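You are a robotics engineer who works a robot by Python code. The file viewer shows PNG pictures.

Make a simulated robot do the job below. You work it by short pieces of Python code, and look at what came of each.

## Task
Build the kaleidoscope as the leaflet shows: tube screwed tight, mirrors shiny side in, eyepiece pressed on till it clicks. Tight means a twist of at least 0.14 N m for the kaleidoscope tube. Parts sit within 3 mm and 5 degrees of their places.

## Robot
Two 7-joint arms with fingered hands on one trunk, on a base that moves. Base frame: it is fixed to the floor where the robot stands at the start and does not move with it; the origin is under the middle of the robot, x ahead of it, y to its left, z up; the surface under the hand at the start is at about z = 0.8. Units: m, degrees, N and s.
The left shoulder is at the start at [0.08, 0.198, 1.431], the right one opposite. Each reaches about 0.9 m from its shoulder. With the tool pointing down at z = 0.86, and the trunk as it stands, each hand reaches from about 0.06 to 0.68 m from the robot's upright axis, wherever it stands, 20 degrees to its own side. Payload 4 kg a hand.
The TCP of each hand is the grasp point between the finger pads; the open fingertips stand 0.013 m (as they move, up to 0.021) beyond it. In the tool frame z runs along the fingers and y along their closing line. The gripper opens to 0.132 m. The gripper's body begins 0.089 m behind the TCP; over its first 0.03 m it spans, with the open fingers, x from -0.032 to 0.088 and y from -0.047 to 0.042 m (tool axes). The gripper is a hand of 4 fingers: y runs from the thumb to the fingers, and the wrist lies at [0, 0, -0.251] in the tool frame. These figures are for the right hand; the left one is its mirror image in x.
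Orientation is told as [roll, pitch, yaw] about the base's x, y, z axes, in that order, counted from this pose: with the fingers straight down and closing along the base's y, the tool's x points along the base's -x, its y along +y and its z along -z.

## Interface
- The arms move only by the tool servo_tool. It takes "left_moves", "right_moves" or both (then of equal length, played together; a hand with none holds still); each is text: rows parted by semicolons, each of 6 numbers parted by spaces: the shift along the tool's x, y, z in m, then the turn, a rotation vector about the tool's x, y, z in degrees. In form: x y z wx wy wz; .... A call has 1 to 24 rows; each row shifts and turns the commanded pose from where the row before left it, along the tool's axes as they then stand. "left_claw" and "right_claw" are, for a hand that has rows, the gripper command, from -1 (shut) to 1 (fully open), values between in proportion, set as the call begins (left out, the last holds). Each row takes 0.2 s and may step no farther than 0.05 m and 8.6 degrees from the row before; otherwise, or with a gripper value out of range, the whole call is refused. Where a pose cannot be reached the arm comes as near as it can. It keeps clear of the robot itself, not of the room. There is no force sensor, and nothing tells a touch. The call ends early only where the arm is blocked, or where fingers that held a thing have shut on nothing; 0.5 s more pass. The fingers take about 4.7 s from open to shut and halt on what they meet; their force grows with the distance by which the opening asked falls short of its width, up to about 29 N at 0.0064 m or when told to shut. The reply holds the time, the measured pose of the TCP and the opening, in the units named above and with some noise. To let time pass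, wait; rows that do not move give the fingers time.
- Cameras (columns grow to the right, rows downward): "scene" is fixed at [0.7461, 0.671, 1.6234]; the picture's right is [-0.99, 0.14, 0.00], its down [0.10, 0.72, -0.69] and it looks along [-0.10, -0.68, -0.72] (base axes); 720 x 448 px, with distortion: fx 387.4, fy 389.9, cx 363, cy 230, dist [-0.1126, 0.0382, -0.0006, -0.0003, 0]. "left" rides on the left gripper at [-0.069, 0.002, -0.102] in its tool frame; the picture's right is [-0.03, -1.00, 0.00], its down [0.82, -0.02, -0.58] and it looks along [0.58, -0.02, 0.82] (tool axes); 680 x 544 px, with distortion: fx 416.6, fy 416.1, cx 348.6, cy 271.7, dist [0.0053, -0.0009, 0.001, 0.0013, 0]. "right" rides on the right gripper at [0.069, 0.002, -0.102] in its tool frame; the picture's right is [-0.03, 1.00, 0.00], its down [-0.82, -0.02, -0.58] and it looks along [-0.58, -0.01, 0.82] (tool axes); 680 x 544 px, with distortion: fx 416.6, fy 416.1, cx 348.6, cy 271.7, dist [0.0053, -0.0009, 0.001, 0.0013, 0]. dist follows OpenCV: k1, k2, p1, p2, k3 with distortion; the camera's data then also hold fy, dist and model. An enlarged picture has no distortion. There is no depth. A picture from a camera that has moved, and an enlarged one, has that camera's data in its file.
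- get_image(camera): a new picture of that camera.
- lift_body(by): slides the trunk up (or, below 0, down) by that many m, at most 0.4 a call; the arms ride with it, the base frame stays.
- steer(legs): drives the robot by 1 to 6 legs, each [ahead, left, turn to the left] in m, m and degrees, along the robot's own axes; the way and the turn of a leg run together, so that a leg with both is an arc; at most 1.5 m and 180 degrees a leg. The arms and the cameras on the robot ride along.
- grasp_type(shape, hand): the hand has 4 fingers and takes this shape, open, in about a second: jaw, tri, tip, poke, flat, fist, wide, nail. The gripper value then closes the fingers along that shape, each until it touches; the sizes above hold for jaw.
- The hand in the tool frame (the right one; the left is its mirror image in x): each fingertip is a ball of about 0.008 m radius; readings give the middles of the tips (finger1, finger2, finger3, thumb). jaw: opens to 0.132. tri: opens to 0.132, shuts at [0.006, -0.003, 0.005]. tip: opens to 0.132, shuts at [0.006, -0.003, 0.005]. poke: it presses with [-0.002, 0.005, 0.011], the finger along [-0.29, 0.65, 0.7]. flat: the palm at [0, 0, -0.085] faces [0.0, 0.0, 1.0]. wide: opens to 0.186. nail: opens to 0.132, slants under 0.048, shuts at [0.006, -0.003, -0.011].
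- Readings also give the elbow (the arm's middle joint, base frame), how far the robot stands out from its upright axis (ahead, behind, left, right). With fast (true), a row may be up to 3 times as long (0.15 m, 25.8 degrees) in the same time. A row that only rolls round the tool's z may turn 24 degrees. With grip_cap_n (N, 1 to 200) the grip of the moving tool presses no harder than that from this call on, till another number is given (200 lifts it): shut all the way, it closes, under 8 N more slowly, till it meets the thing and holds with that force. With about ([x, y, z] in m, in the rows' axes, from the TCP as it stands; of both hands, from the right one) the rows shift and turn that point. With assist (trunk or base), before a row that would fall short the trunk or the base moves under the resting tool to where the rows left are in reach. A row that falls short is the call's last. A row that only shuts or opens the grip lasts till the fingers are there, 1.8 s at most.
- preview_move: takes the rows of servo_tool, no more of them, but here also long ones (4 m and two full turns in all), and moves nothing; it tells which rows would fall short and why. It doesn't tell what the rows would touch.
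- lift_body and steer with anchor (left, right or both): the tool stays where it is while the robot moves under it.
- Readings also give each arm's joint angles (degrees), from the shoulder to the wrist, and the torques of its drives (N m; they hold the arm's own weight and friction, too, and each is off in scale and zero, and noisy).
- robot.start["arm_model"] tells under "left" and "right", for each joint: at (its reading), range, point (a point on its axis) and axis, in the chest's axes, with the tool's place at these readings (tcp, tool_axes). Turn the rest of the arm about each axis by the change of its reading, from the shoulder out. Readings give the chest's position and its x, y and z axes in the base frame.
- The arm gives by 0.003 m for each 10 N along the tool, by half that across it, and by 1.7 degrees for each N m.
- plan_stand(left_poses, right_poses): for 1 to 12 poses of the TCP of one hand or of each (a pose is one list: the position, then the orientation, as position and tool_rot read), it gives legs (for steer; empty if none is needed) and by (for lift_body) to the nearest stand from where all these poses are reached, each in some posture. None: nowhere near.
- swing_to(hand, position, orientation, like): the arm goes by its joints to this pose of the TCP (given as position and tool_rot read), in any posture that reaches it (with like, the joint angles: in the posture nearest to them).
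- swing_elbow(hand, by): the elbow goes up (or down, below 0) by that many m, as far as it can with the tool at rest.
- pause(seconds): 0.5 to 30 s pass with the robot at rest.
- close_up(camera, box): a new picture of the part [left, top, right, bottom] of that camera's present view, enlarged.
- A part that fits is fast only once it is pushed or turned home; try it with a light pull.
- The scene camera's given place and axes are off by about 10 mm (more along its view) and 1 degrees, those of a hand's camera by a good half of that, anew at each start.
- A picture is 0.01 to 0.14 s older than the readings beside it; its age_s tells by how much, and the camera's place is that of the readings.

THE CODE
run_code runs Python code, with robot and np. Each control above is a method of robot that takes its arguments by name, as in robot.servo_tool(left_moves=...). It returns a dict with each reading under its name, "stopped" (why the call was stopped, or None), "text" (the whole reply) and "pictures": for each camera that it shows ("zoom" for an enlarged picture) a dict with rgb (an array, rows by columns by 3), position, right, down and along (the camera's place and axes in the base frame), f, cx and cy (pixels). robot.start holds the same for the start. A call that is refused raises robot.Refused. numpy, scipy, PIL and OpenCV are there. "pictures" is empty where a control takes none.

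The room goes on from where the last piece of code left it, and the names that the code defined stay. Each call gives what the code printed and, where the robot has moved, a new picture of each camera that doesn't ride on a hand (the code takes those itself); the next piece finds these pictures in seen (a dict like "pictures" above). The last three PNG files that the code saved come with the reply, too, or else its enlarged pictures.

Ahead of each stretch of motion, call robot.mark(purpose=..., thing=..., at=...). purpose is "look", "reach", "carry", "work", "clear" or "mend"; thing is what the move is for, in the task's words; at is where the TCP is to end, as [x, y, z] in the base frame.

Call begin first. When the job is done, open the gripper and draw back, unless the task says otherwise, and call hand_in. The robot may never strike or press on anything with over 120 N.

Request:
begin()

```text
The code runs in /workdir/runs/start0.
clock: 0.0
left_position: [0.5033, 0.4831, 1.0155]
left_tool_rot: [-0.1, -0.2, 0.0]
left_grip_width: 0.132
left_shape: jaw
left_fingertips: [[-0.0177, 0.0733, 0.005], [0.0178, 0.074, 0.0048], [0.0178, -0.0738, 0.0055], [-0.0171, -0.0745, 0.0055]]
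left_joint angles: [32.4, 39.1, -10.6, 85.9, 115.6, 152.3, 173.6]
left_joint torques: [-0.02, 15.63, 12.75, 8.68, 0.13, -0.08, -0.04]
left_elbow: [0.266, 0.3147, 1.1682]
right_position: [0.3795, -0.2541, 1.0126]
right_tool_rot: [-0.1, -0.2, 0.1]
right_grip_width: 0.1314
right_shape: jaw
right_fingertips: [[0.0179, 0.0734, 0.0052], [-0.0168, 0.0738, 0.0046], [-0.0184, -0.0746, 0.0053], [0.0176, -0.0746, 0.0047]]
right_joint angles: [12.4, -35.7, 67.1, 81.6, 61.9, -149.6, -40.8]
right_joint torques: [0.2, 5.61, 10.94, 6.17, 0.05, -0.03, -0.01]
right_elbow: [0.1, -0.2066, 1.1695]
trunk travel left (down, up): [-0.84, 0.0]
robot x, y, heading: [0.002, -0.0004, -0.3]
stands out: [0.597, 0.277, 0.566, 0.336]
chest position: [-0.0098, 0.0138, 1.435]
chest axes: [[1.0, 0.0001, 0.007], [0.0, 1.0, -0.0097], [-0.007, 0.0097, 0.9999]]
at 0 s; pictures: scene
```

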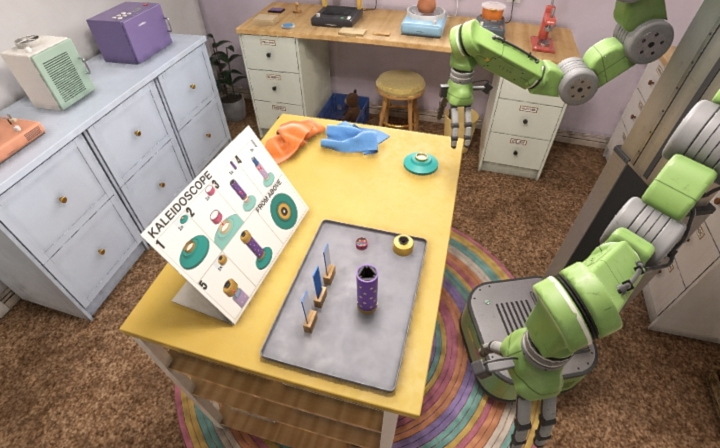

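```python
from PIL import Image
import cv2
print(robot.start.keys())
for k,v in robot.start.items():
    if k not in ('pictures','text'): print(k,v)
p=robot.start['pictures']['scene']; print({k:v for k,v in p.items() if k!='rgb'})
r=robot.close_up(camera='scene',box=[130,115,320,335])
z=r['pictures']['zoom'];print({k:v for k,v in z.items() if k!='rgb'}, z['rgb'].shape)
r2=robot.close_up(camera='scene',box=[280,215,440,345])
```

```text
dict_keys(['stopped', 'text', 'clock', 'left_position', 'left_tool_rot', 'left_grip_width', 'left_shape', 'left_fingertips', 'left_joint angles', 'left_joint torques', 'left_elbow', 'right_position', 'right_tool_rot', 'right_grip_width', 'right_shape', 'right_fingertips', 'right_joint angles', 'right_joint torques', 'right_elbow', 'trunk travel left (down, up)', 'robot x, y, heading', 'stands out', 'chest position', 'chest axes', 'pictures', 'arm_model'])
stopped None
clock 0.0
left_position [0.5033, 0.4831, 1.0155]
left_tool_rot [-0.1, -0.2, 0.0]
left_grip_width 0.132
left_shape jaw
left_fingertips [[-0.0177, 0.0733, 0.005], [0.0178, 0.074, 0.0048], [0.0178, -0.0738, 0.0055], [-0.0171, -0.0745, 0.0055]]
left_joint angles [32.4, 39.1, -10.6, 85.9, 115.6, 152.3, 173.6]
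left_joint torques [-0.02, 15.63, 12.75, 8.68, 0.13, -0.08, -0.04]
left_elbow [0.266, 0.3147, 1.1682]
right_position [0.3795, -0.2541, 1.0126]
right_tool_rot [-0.1, -0.2, 0.1]
right_grip_width 0.1314
right_shape jaw
right_fingertips [[0.0179, 0.0734, 0.0052], [-0.0168, 0.0738, 0.0046], [-0.0184, -0.0746, 0.0053], [0.0176, -0.0746, 0.0047]]
right_joint angles [12.4, -35.7, 67.1, 81.6, 61.9, -149.6, -40.8]
right_joint torques [0.2, 5.61, 10.94, 6.17, 0.05, -0.03, -0.01]
right_elbow [0.1, -0.2066, 1.1695]
trunk travel left (down, up) [-0.84, 0.0]
robot x, y, heading [0.002, -0.0004, -0.3]
stands out [0.597, 0.277, 0.566, 0.336]
chest position [-0.0098, 0.0138, 1.435]
chest axes [[1.0, 0.0001, 0.007], [0.0, 1.0, -0.0097], [-0.007, 0.0097, 0.9999]]
arm_model {'left': {'at': [32.37, 39.09, -10.56, 85.92, 115.59, 152.28, 173.61], 'range': [[-107.0, 107.0], [-66.0, 124.0], [-26.0, 95.0], [2.0, 147.0], [-164.0, 164.0], [-164.0, 164.0], [-172.0, 172.0]], 'point': [[0.0907, 0.1827, 0.0977], [0.09, 0.1837, -0.0024], [0.1785, 0.2417, -0.1328], [0.2721, 0.3028, -0.2632], [0.3598, 0.3583, -0.2556], [0.5199, 0.4586, -0.1699], [0.5191, 0.4599, -0.2399]], 'axis': [[0.007, -0.0097, 0.9999], [0.5353, -0.8446, -0.0119], [0.5353, -0.8446, -0.0119], [0.5353, -0.8446, -0.0119], [-0.7717, -0.4833, -0.4133], [-0.8543, -0.1058, 0.5088], [0.0123, -0.0188, 0.9998]], 'slides': [False, False, False, False, False, False, False], 'tcp': [0.5168, 0.4633, -0.4212], 'tool_axes': [[-0.9999, 0.0, 0.0123], [0.0002, 0.9998, 0.0188], [-0.0123, 0.0188, -0.9998]]}, 'right': {'at': [12.43, -35.68, 67.06, 81.61, 61.92, -149.58, -40.78], 'range': [[-107.0, 107.0], [-66.0, 124.0], [-26.0, 95.0], [2.0, 147.0], [-164.0, 164.0], [-164.0, 164.0], [-172.0, 172.0]], 'point': [[0.0906, -0.2123, 0.0939], [0.0899, -0.2113, -0.0062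], [-0.0067, -0.1889, -0.1417], [0.1079, -0.2132, -0.2674], [0.2095, -0.2356, -0.2633], [0.3965, -0.2775, -0.184], [0.3957, -0.2762, -0.254]], 'axis': [[-0.007, 0.0097, -0.9999], [-0.2152, -0.9765, -0.008], [-0.2152, -0.9765, -0.008], [-0.2152, -0.9765, -0.008], [0.9017, -0.2019, 0.3824], [0.6498, -0.5564, -0.5179], [-0.0116, 0.0181, -0.9998]], 'slides': [False, False, False, False, False, False, False], 'tcp': [0.3936, -0.2729, -0.4353], 'tool_axes': [[-0.9999, -0.0001, 0.0116], [0.0001, 0.9998, 0.0181], [-0.0116, 0.0181, -0.9998]]}}
{'position': array([0.7461, 0.671 , 1.6234]), 'right': array([-0.9896,  0.1438,  0.    ]), 'down': array([ 0.104 ,  0.7153, -0.6911]), 'along': array([-0.0994, -0.6839, -0.7228]), 'f': 387.4, 'cx': 363.0, 'cy': 230.0, 'fy': 389.9, 'dist': array([-0.1126,  0.0382, -0.0006, -0.0003,  0.    ]), 'model': 'radial', 'age_s': 0.105}
{'position': array([0.7461, 0.671 , 1.6234]), 'right': array([-0.9896,  0.1438,  0.    ]), 'down': array([ 0.104 ,  0.7153, -0.6911]), 'along': array([-0.0994, -0.6839, -0.7228]), 'f': 761.6, 'cx': 642.0, 'cy': 234.9, 'age_s': 0.105} (450, 720, 3)
at 0 s; pictures: 002_zoom.png, 003_zoom.png
```

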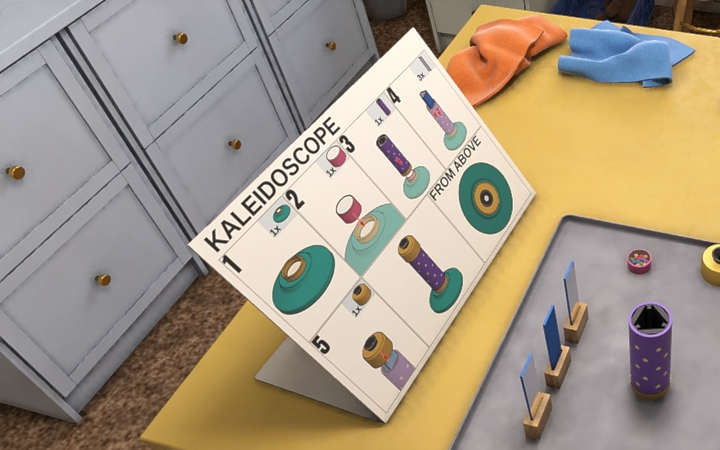

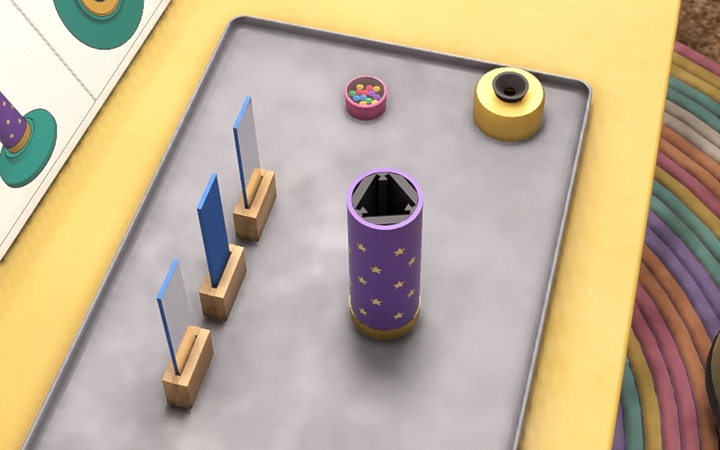

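```python
def zoom(cam,box):
    return robot.close_up(camera=cam,box=box)['pictures']['zoom']
def save(p,name,scale=1):
    a=p['rgb'] if isinstance(p,dict) else p
    im=Image.fromarray(a)
    if scale!=1: im=im.resize((int(im.width*scale),int(im.height*scale)),Image.LANCZOS)
    im.save(name)
zs=[zoom('scene',b) for b in ([200,130,320,205],[160,170,280,245],[160,225,280,300])]
for i,z in enumerate(zs): save(z,f'z{i}.png',1.6)
```

```text
at 0 s; pictures: z0.png, z1.png, z2.png
```

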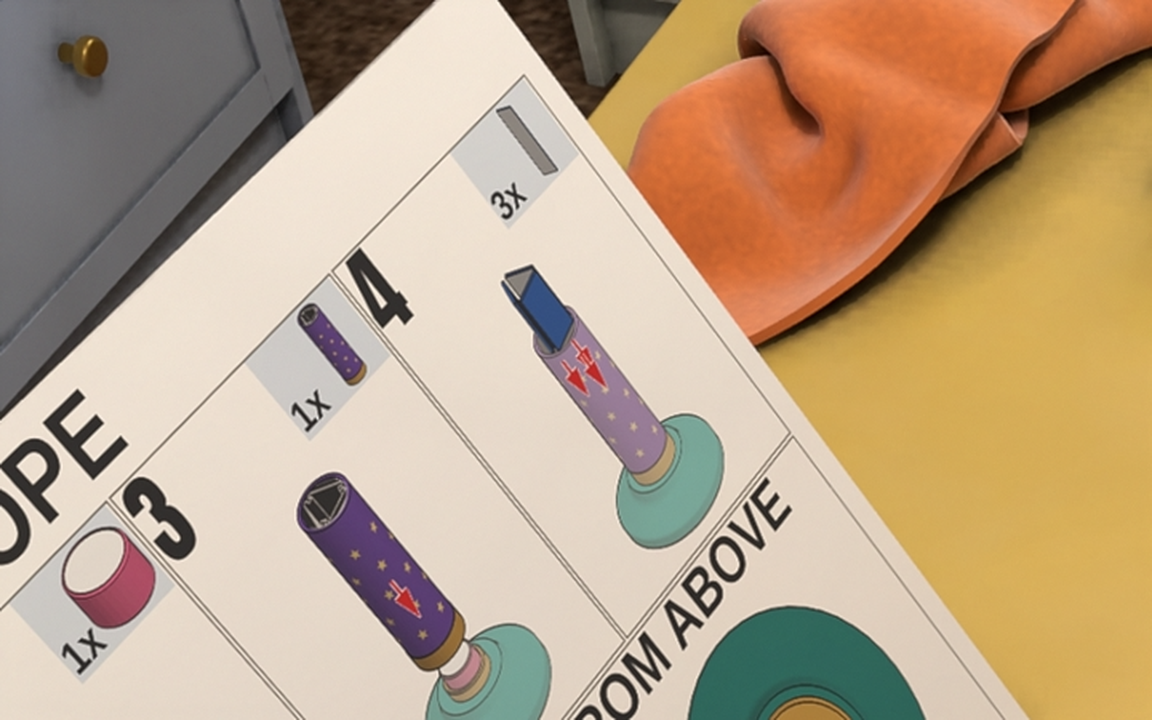

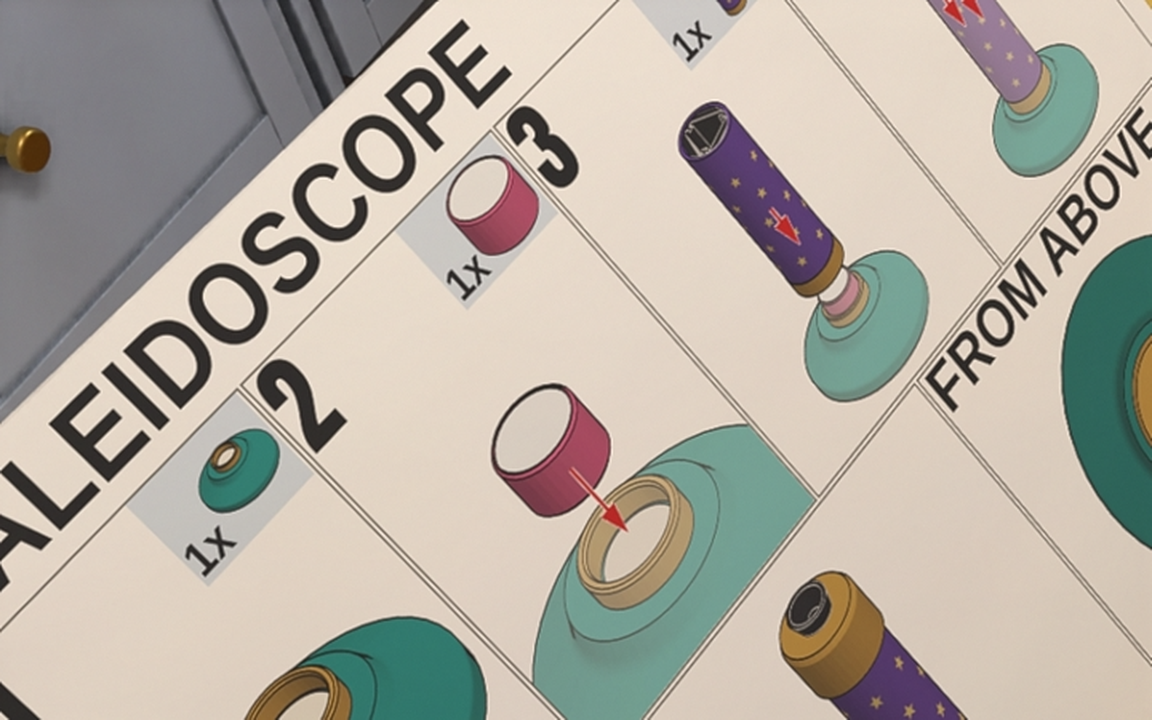

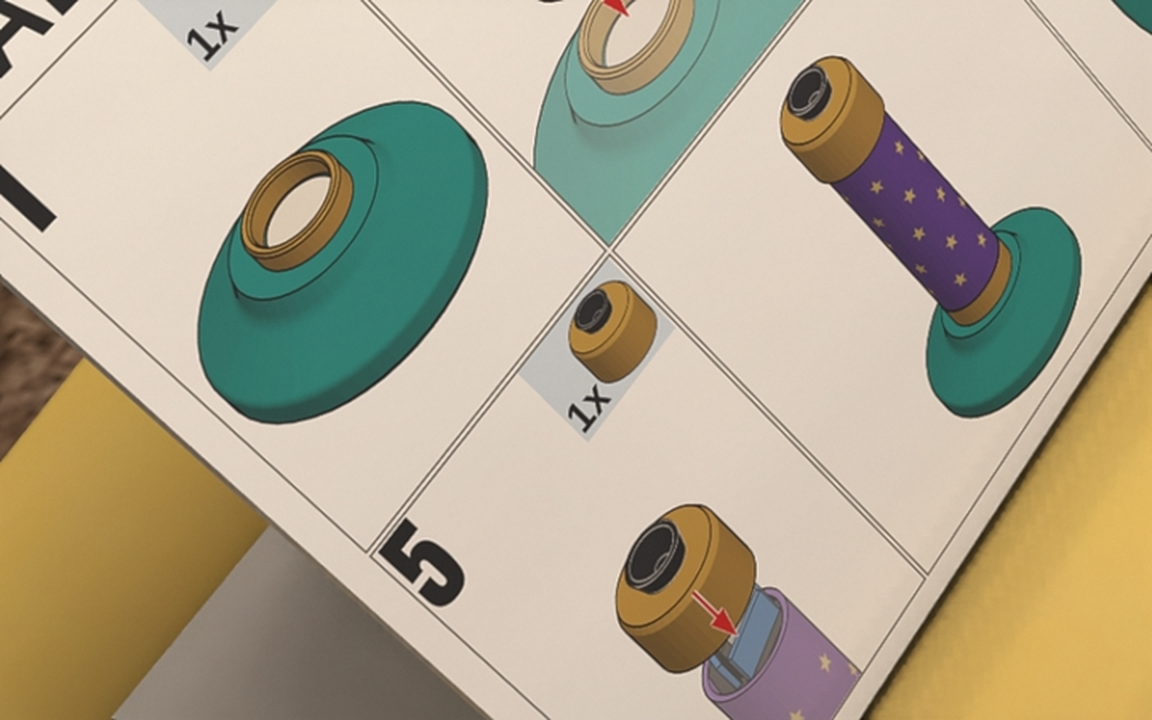

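```python
pl=robot.get_image(camera='left')['pictures']['left']; pr=robot.get_image(camera='right')['pictures']['right']
save(pl,'l.png');save(pr,'r.png')
for p in (pl,pr): print({k:v for k,v in p.items() if k!='rgb'})
save(zoom('scene',[380,135,460,185]),'b.png',1.5)
```

```text
{'position': array([0.5709, 0.4835, 1.1167]), 'right': array([ 0.0256, -0.9997,  0.    ]), 'down': array([-0.817 , -0.0209,  0.5763]), 'along': array([-0.5761, -0.0148, -0.8173]), 'f': 416.6, 'cx': 348.6, 'cy': 271.7, 'fy': 416.1, 'dist': array([ 0.0053, -0.0009,  0.001 ,  0.0013,  0.    ]), 'model': 'radial', 'age_s': 0.099}
{'position': array([ 0.3098, -0.2528,  1.1138]), 'right': array([ 0.0245,  0.9997, -0.0028]), 'down': array([ 0.8151, -0.0183,  0.579 ]), 'along': array([ 0.5787, -0.0165, -0.8153]), 'f': 416.6, 'cx': 348.6, 'cy': 271.7, 'fy': 416.1, 'dist': array([ 0.0053, -0.0009,  0.001 ,  0.0013,  0.    ]), 'model': 'radial', 'age_s': 0.106}
at 0 s; pictures: l.png, r.png, b.png
```

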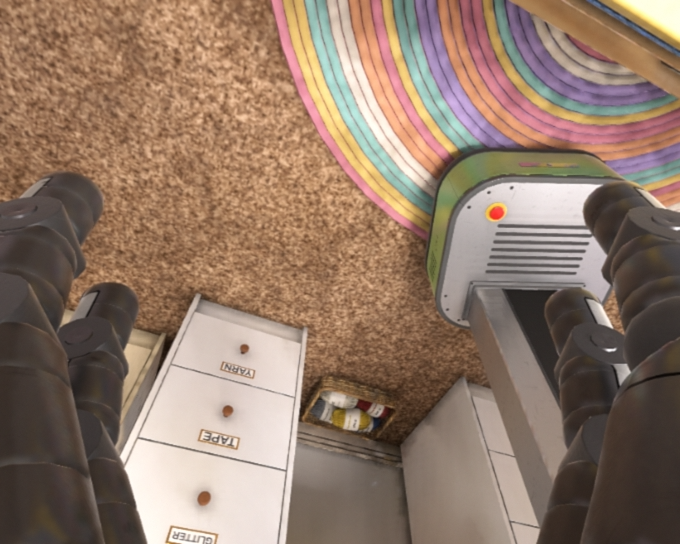

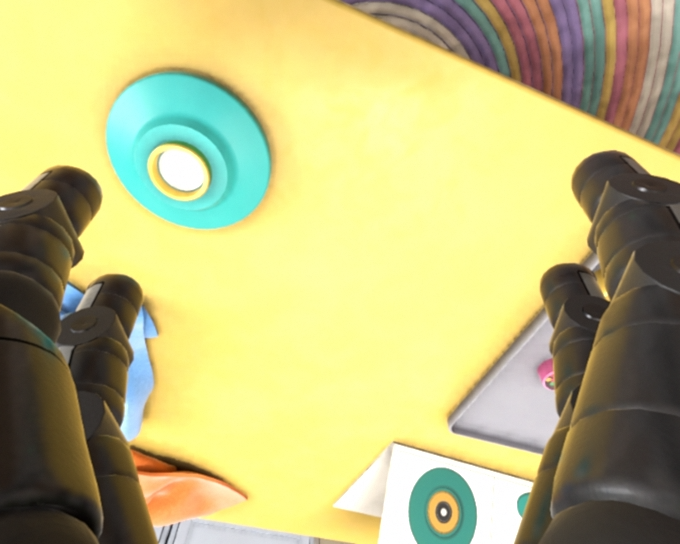

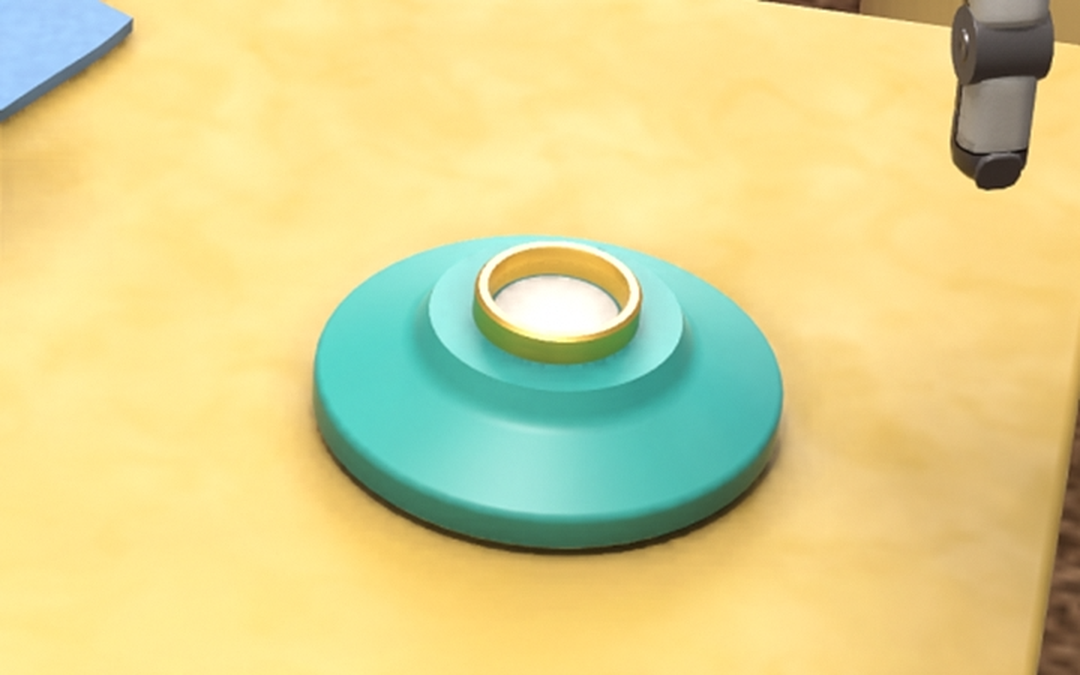

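```python
zt=zoom('scene',[325,258,410,315]); save(zt,'a.png',1.6)
zm=zoom('scene',[265,240,385,335]); save(zm,'b.png',1.6)
ze=zoom('scene',[345,220,425,270]); save(ze,'c.png',1.6)
for p in (zt,zm,ze): print({k:v for k,v in p.items() if k in('f','cx','cy')})
```

```text
{'f': 3045.2, 'cx': 323.9, 'cy': -218.8}
{'f': 1815.8, 'cx': 540.9, 'cy': -46.8}
{'f': 3471.0, 'cx': 161.6, 'cy': 90.7}
at 0 s; pictures: a.png, b.png, c.png
```

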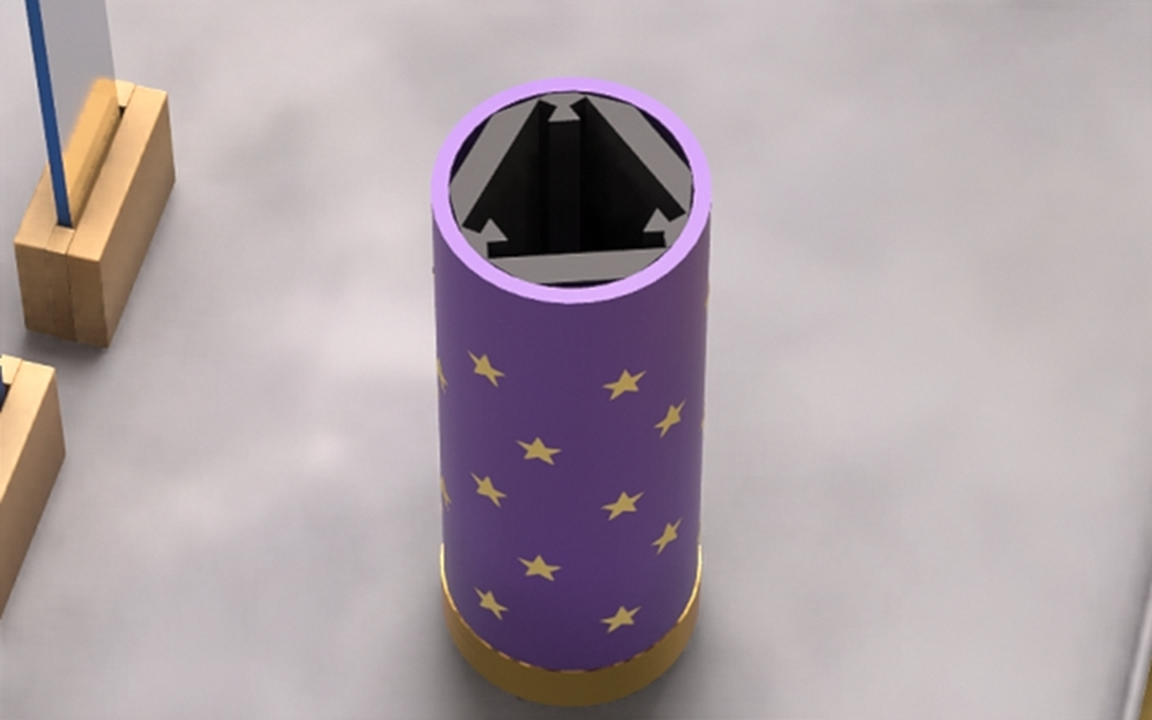

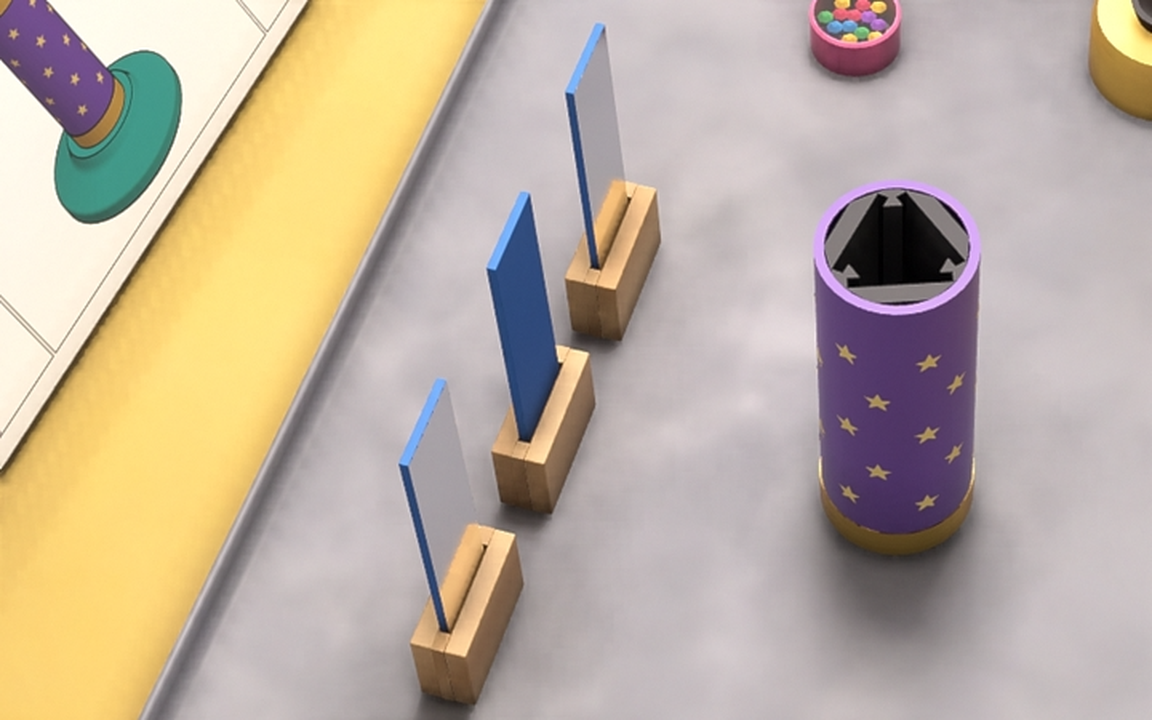

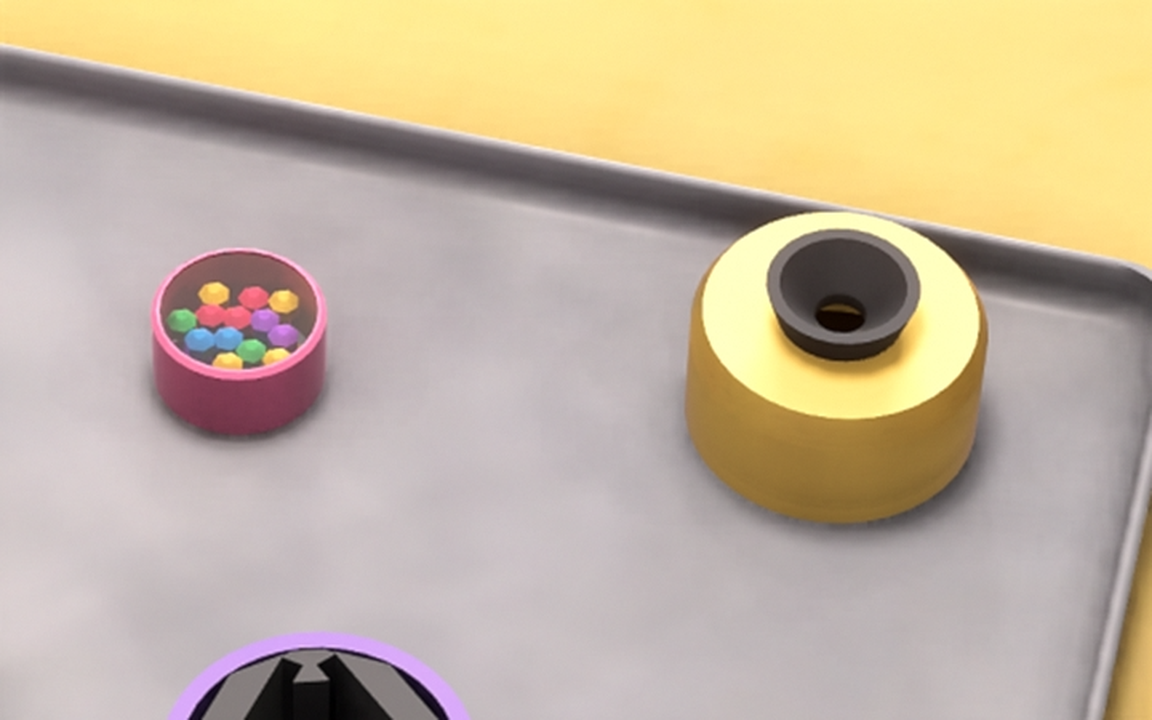

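```python
from scipy.spatial.transform import Rotation as Rot
from scipy.optimize import least_squares
np.set_printoptions(precision=4,suppress=True,linewidth=160)
def Kd(p):
    K=np.array([[p['f'],0,p['cx']],[0,p.get('fy',p['f']),p['cy']],[0,0,1.]]); d=np.array(p.get('dist',np.zeros(5)),float); return K,d
def Rc(p):
    M=np.array([p['right'],p['down'],p['along']],float).T
    U,_,Vt=np.linalg.svd(M); return U@Vt
def ray(p,uv,s=1):
    K,d=Kd(p); uv=(np.array(uv,float)+.5)/s-.5
    n=cv2.undistortPoints(uv.reshape(1,1,2),K,d).ravel()
    v=Rc(p)@np.array([n[0],n[1],1]); return np.array(p['position'],float),v/np.linalg.norm(v)
def onz(p,uv,z,s=1):
    o,v=ray(p,uv,s); return o+v*(z-o[2])/v[2]
def proj(p,X,s=1):
    K,d=Kd(p); X=np.atleast_2d(np.array(X,float)); c=(X-p['position'])@Rc(p)
    uv=cv2.projectPoints(c,np.zeros(3),np.zeros(3),K,d)[0].reshape(-1,2); return (uv+.5)*s-.5
def tri(rays):
    A=np.zeros((3,3));b=np.zeros(3)
    for o,v in rays:
        M=np.eye(3)-np.outer(v,v);A+=M;b+=M@o
    X=np.linalg.solve(A,b); return X,[float(np.linalg.norm(np.cross(X-o,v))) for o,v in rays]
zb=zoom('scene',[380,135,460,185])
print('socket top',tri([ray(zb,(558,292),1.5),ray(pr,(179,172))]))
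S0=robot.start['pictures']['scene']
print('tray corner',tri([ray(S0,(323,221)),ray(pr,(449,429))]))
print('leaflet corner',tri([ray(S0,(309.5,209)),ray(pr,(393,442))]))
print('cell',onz(ze,(239,313),0.82,1.6),onz(ze,(152,313),0.82,1.6),onz(ze,(327,313),0.82,1.6), onz(ze,(239,434),0.802,1.6),onz(ze,(239,380),0.82,1.6))
print('eye',onz(ze,(840,315),0.835,1.6),onz(ze,(686,410),0.802,1.6),onz(ze,(979,410),0.802,1.6), onz(ze,(835,522),0.802,1.6))
print('tube',onz(zt,(571,190),0.90,1.6),onz(zt,(431,190),0.90,1.6),onz(zt,(712,190),0.90,1.6), onz(zt,(571,706),0.802,1.6))
for uv in [(571,94),(601,25),(492,269),(526,194),(404,464),(441,380)]: print('mir',onz(zm,uv,0.90,1.6))
for uv in [(574,334),(620,340),(661,238),(501,507),(550,513),(423,694),(474,703),(523,585)]: print('hold',onz(zm,uv,0.802,1.6))
for uv in [(121,329),(420,416),(464,139),(283,114)]: print('table',onz(S0,uv,0.8))
for uv in [(141,234),(249,126),(309,209),(234,324),(172,300)]: print('leaf',onz(S0,uv,0.8),onz(S0,uv,1.0))
```

```text
socket top (array([ 0.4025, -0.3576,  0.866 ]), [0.0052577995342110925, 0.005257799534210873])
tray corner (array([ 0.7476, -0.1452,  0.8188]), [0.0016641320463376102, 0.001664132046337398])
leaflet corner (array([ 0.7845, -0.2094,  0.8119]), [0.0011634056974687793, 0.0011634056974687307])
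cell [ 0.6459 -0.0451  0.82  ] [ 0.6627 -0.0475  0.82  ] [ 0.629  -0.0426  0.82  ] [ 0.6482 -0.0297  0.802 ] [ 0.6484 -0.0279  0.82  ]
eye [ 0.5344 -0.0147  0.835 ] [ 0.5607 -0.0233  0.802 ] [ 0.504 -0.015  0.802] [0.538  0.0088 0.802 ]
tube [0.6569 0.1252 0.9   ] [0.6827 0.1215 0.9   ] [0.631 0.129 0.9  ] [0.6637 0.1746 0.802 ]
mir [0.7528 0.048  0.9   ]
mir [0.7406 0.0193 0.9   ]
mir [0.7823 0.1155 0.9   ]
mir [0.77   0.0875 0.9   ]
mir [0.8117 0.1829 0.9   ]
mir [0.7997 0.1547 0.9   ]
hold [0.7607 0.0722 0.802 ]
hold [0.7453 0.077  0.802 ]
hold [0.7271 0.0352 0.802 ]
hold [0.7897 0.138  0.802 ]
hold [0.7739 0.1426 0.802 ]
hold [0.8177 0.2025 0.802 ]
hold [0.8021 0.2078 0.802 ]
hold [0.7843 0.1682 0.802 ]
table [1.2696 0.1378 0.8   ]
table [0.5924 0.4298 0.8   ]
table [ 0.1786 -0.5288  0.8   ]
table [ 0.8685 -0.8175  0.8   ]
leaf [ 1.2975 -0.1876  0.8   ] [1.1636 0.021  1.    ]
leaf [ 1.0054 -0.7454  0.8   ] [ 0.9424 -0.4014  1.    ]
leaf [ 0.7861 -0.221   0.8   ] [ 0.7763 -0.0043  1.    ]
leaf [0.9877 0.1573 0.8   ] [0.929  0.2821 1.    ]
leaf [1.1551 0.0666 0.8   ] [1.0557 0.2134 1.    ]
at 0 s; pictures: 013_zoom.png
```

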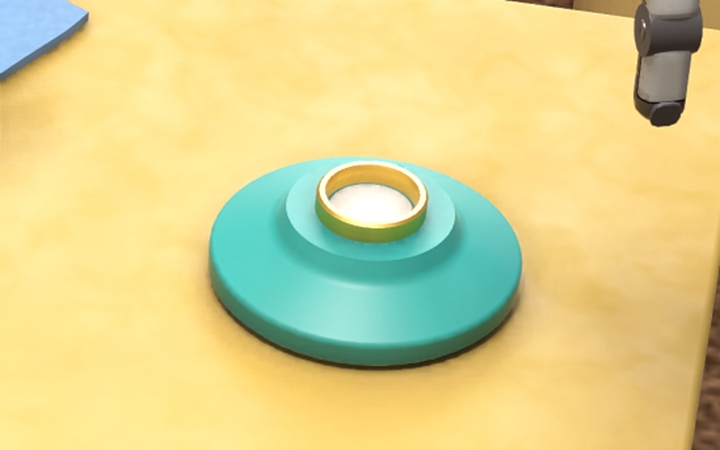

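```python
zR=zoom('scene',[410,85,520,155]); save(zR,'a.png',1.6)
zL=zoom('scene',[460,350,600,447]); save(zL,'b.png',1.6)
zB=zoom('scene',[380,260,620,447]); save(zB,'c.png',1.6)
print(proj(zR,[[0.3795+dx,-0.2541+dy,1.0076] for dx in(-.018,.018) for dy in (-.074,.074)],1.6))
```

```text
[[321.8451 385.4702]
 [470.1434 659.4837]
 [208.5365 394.3455]
 [346.5335 670.1283]]
at 0 s; pictures: a.png, b.png, c.png
```

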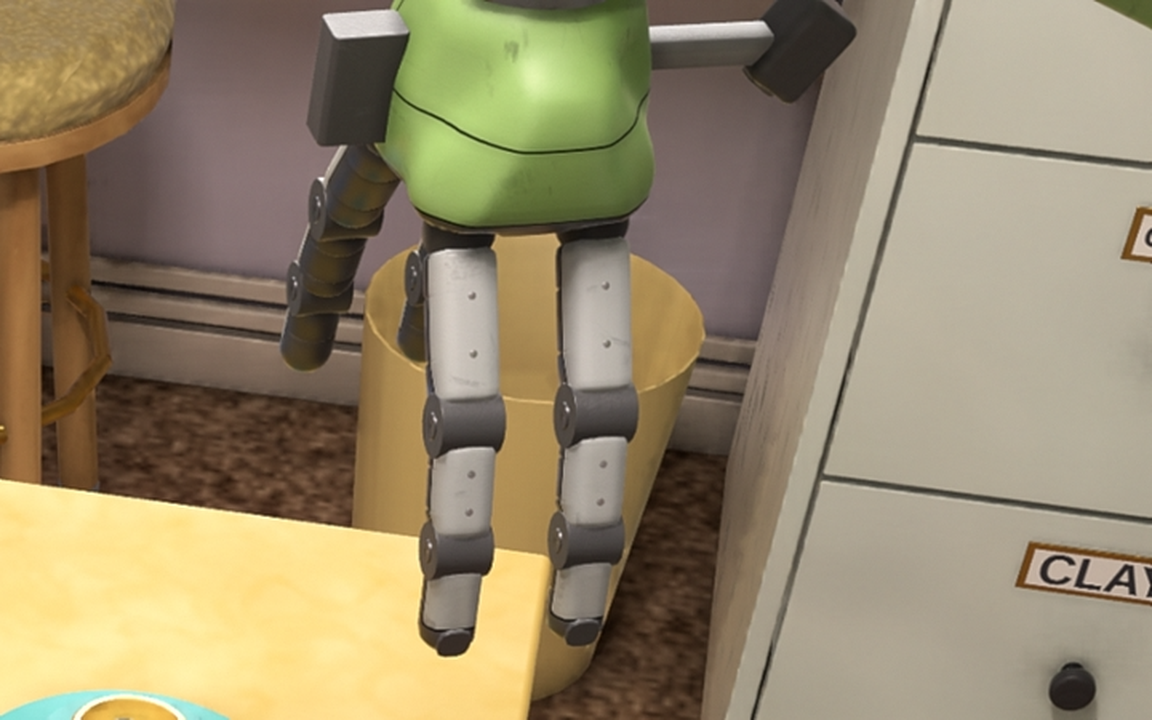

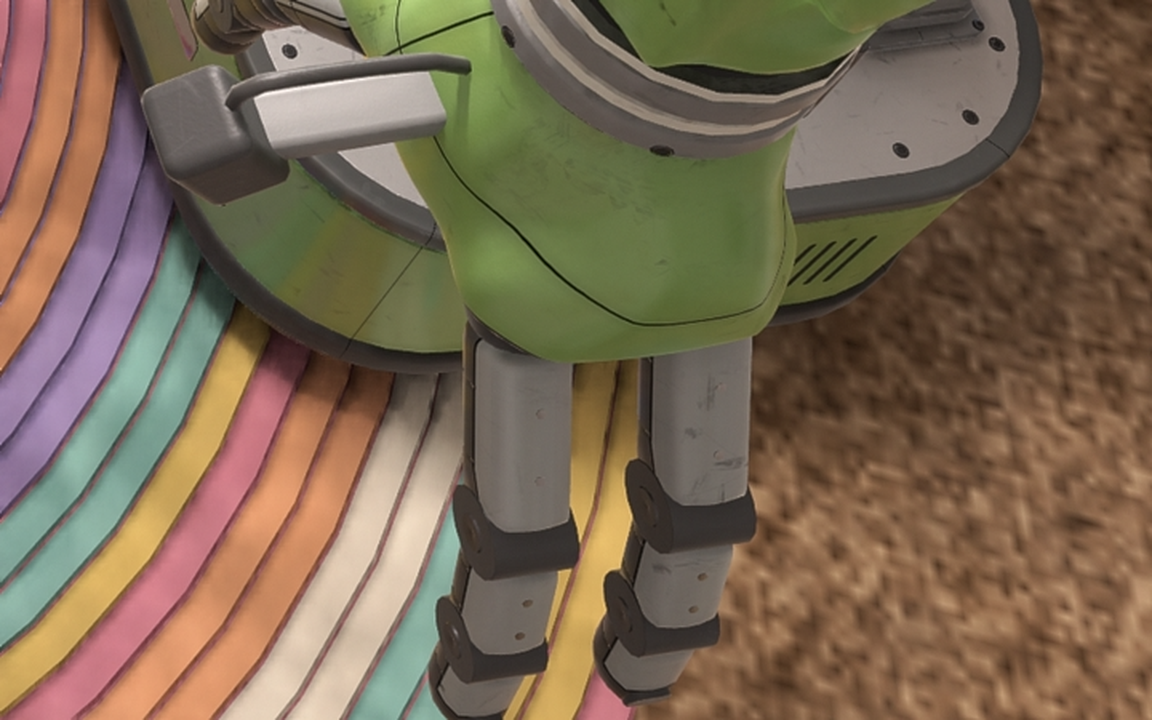

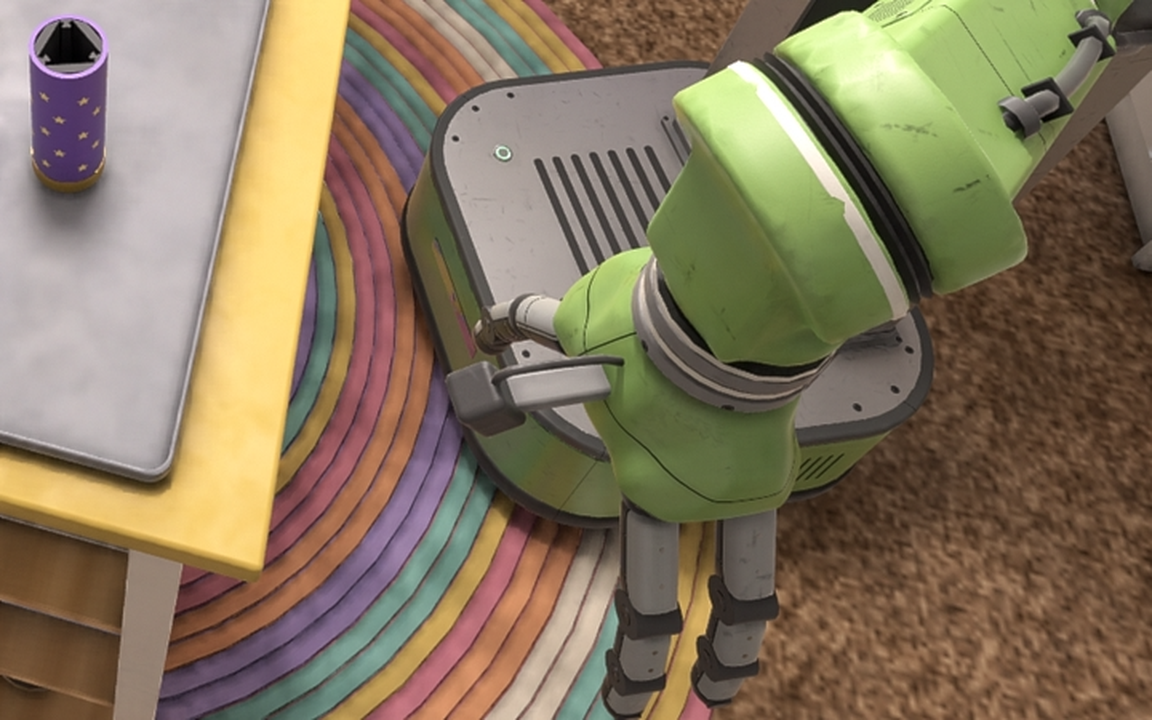

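```python
R0=np.diag([-1.,1,-1])
def Rt(rpy): return Rot.from_euler('xyz',rpy,degrees=True).as_matrix()@R0
def rpy_of(R): return Rot.from_matrix(R@R0.T).as_euler('xyz',degrees=True)
def shot(cam,box=None):
    r=robot.get_image(camera=cam) if box is None else robot.close_up(camera=cam,box=[int(round(b)) for b in box])
    p=dict(r['pictures'][cam if box is None else 'zoom']); p['cam']=cam
    p['read']={k:v for k,v in r.items() if k not in('pictures','text')}
    return p
a=shot('left',[0,140,240,332]); print(a['read'].keys(), a['rgb'].shape, a['position'],a['right'])
b=shot('left',[440,140,679,332]); print(b['position'],b['right'])
c=shot('right',[80,60,300,236]); print(c['position'],c['right'])
def tips(r,h):
    return np.array(r[h+'_position'])+np.array(r[h+'_fingertips'])@Rt(r[h+'_tool_rot']).T
def drawtips(p,T,s=1.5):
    im=cv2.resize(p['rgb'],None,fx=s,fy=s,interpolation=cv2.INTER_CUBIC)
    for X in T:
        v=X-p['position']; d=np.linalg.norm(v); v/=d
        e1=np.cross(v,[1,0.3,0.2]);e1/=np.linalg.norm(e1);e2=np.cross(v,e1)
        t=np.linspace(0,2*np.pi,40)
        for q in proj(p,X+0.008*(np.outer(np.cos(t),e1)+np.outer(np.sin(t),e2)),s):
            if abs(q).max()<1e4: cv2.circle(im,(int(round(q[0])),int(round(q[1]))),1,(255,0,0),-1)
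    return im
save(drawtips(a,tips(robot.start,'left')),'a.png');save(drawtips(b,tips(robot.start,'left')),'b.png');save(c,'c.png',1.5)
cB0=c
```

```text
dict_keys(['stopped', '2.83 times; it has an f, cx and cy of its own']) (545, 680, 3) [0.5709 0.4835 1.1167] [ 0.0256 -0.9997  0.    ]
[0.5709 0.4835 1.1167] [ 0.0256 -0.9997  0.    ]
[ 0.3098 -0.2528  1.1138] [ 0.0245  0.9997 -0.0028]
at 0 s; pictures: a.png, b.png, c.png
```

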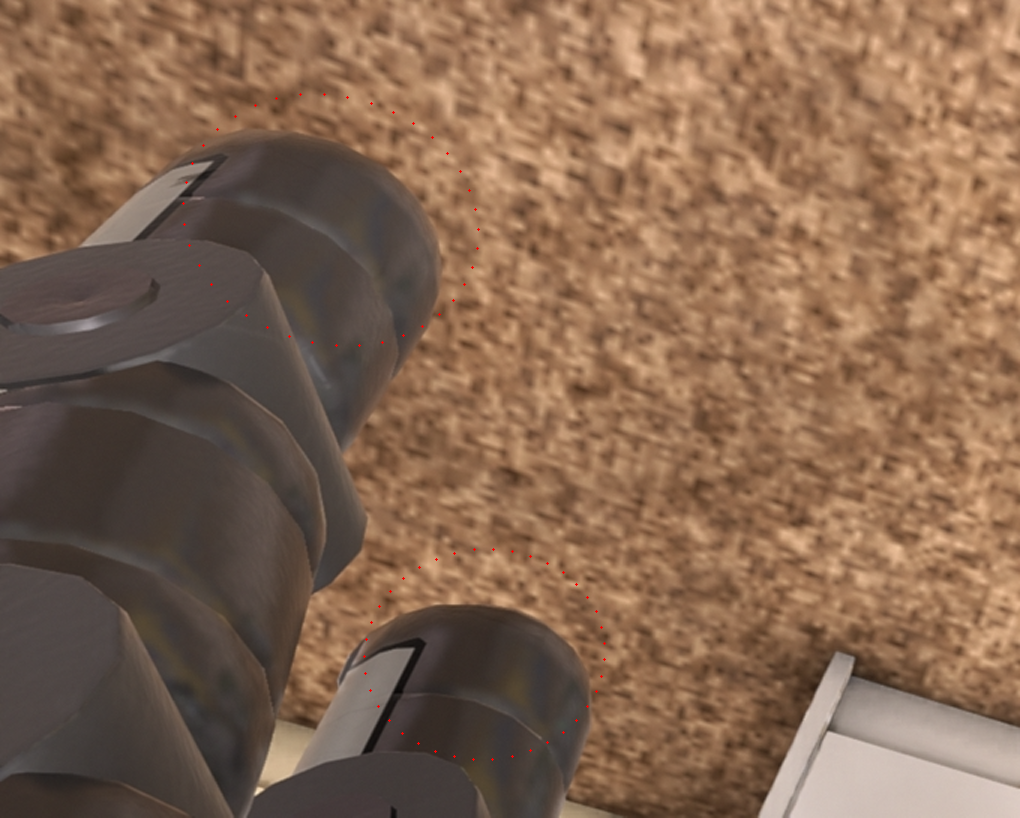

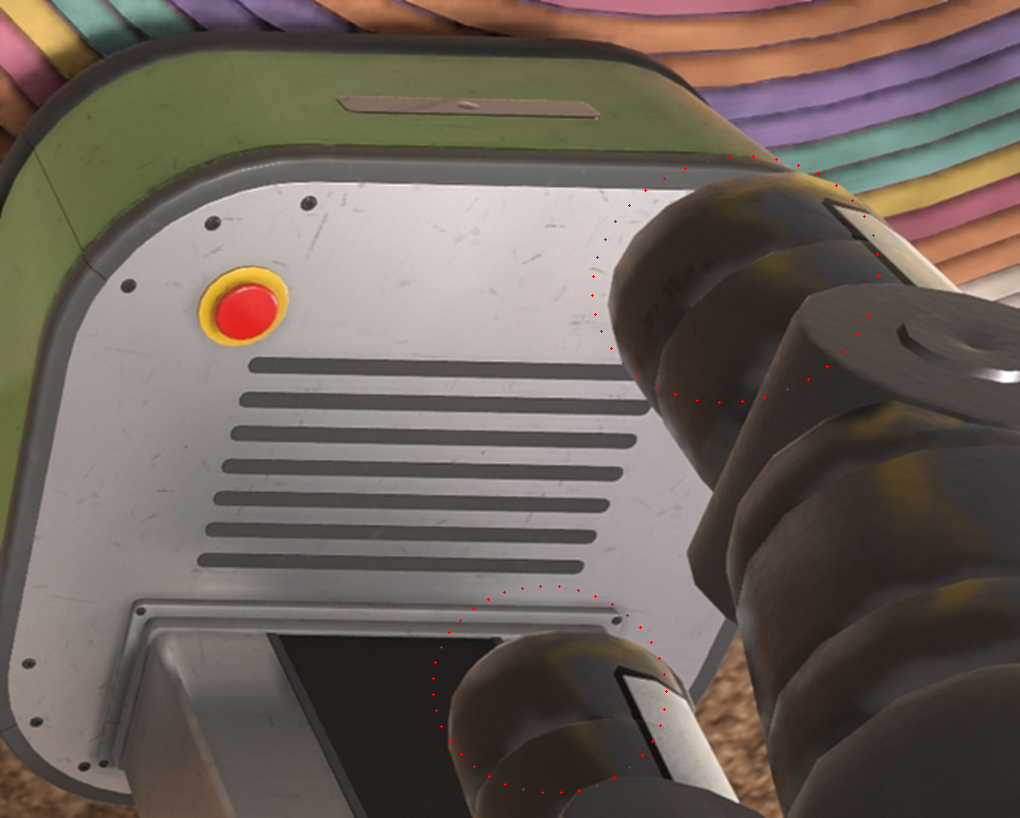

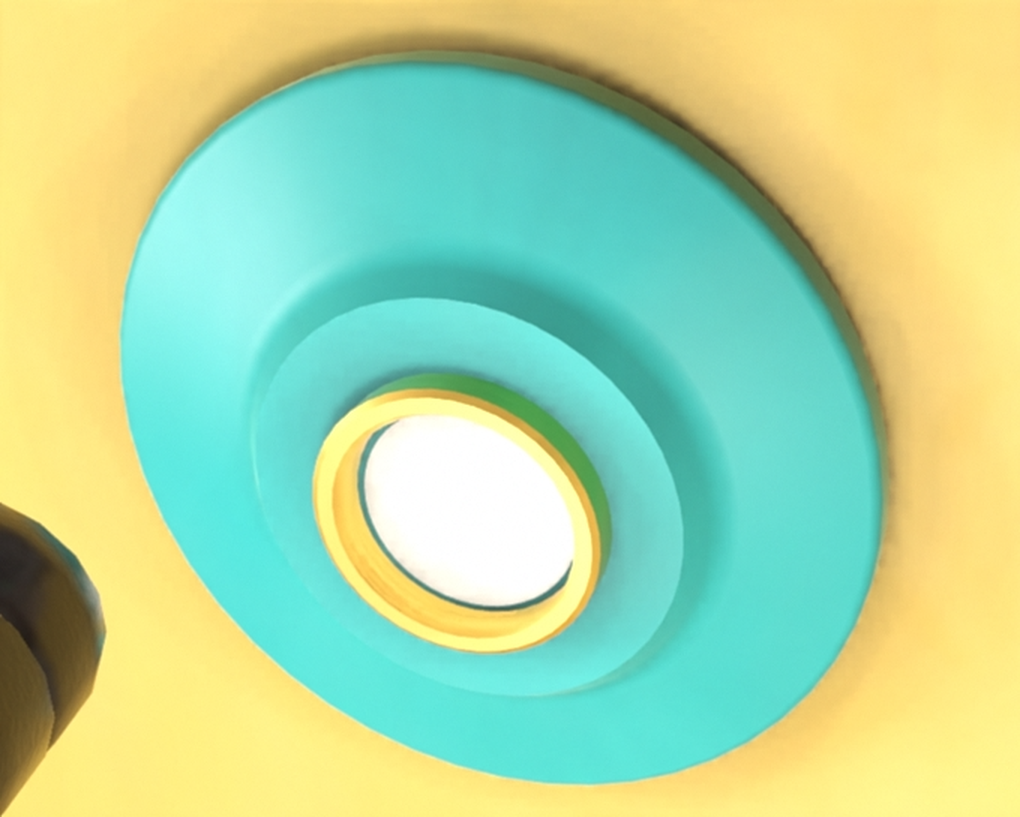

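```python
tiles=[shot('scene',[x,y,x+240,y+150]) for x in (0,240,479) for y in (0,149,297)]
lsd=cv2.createLineSegmentDetector()
segs=[]
for p in tiles:
    g=cv2.cvtColor(p['rgb'],cv2.COLOR_RGB2GRAY)
    L=lsd.detect(g)[0]
    for l in L.reshape(-1,4):
        ln=np.hypot(l[0]-l[2],l[1]-l[3])
        if ln<70: continue
        a=ray(p,l[:2])[1];b=ray(p,l[2:])[1];n=np.cross(a,b);w=np.linalg.norm(n)
        segs.append((n/w,w,a,b,ln))
N=np.array([s[0] for s in segs]);W=np.array([s[4] for s in segs])
sel=abs(N[:,2])<0.04
up=np.array([0,0,1.])
for th in (0.04,0.02,0.01,0.005,0.004):
    sel=abs(N@up)<th
    f=least_squares(lambda x:(N[sel]@np.array([x[0],x[1],1]))*W[sel]/100,up[:2],loss='cauchy',f_scale=th/4)
    up=np.array([*f.x,1]);print(sel.sum(),up)
im=S0['rgb'].copy()
for s,k in zip(segs,sel):
    if k:
        q=proj(S0,[S0['position']+s[2],S0['position']+s[3]]).astype(int);cv2.line(im,tuple(map(int,q[0])),tuple(map(int,q[1])),(255,0,0),1)
save(im,'a.png',1.5); upS=up/np.linalg.norm(up)
r=robot.get_image(camera='left');print(r['text'])
```

```text
110 [0.0039 0.0157 1.    ]
104 [0.0073 0.0095 1.    ]
85 [0.008  0.0083 1.    ]
75 [0.0081 0.0081 1.    ]
74 [0.0082 0.0081 1.    ]
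taken
at 0 s; pictures: a.png
```

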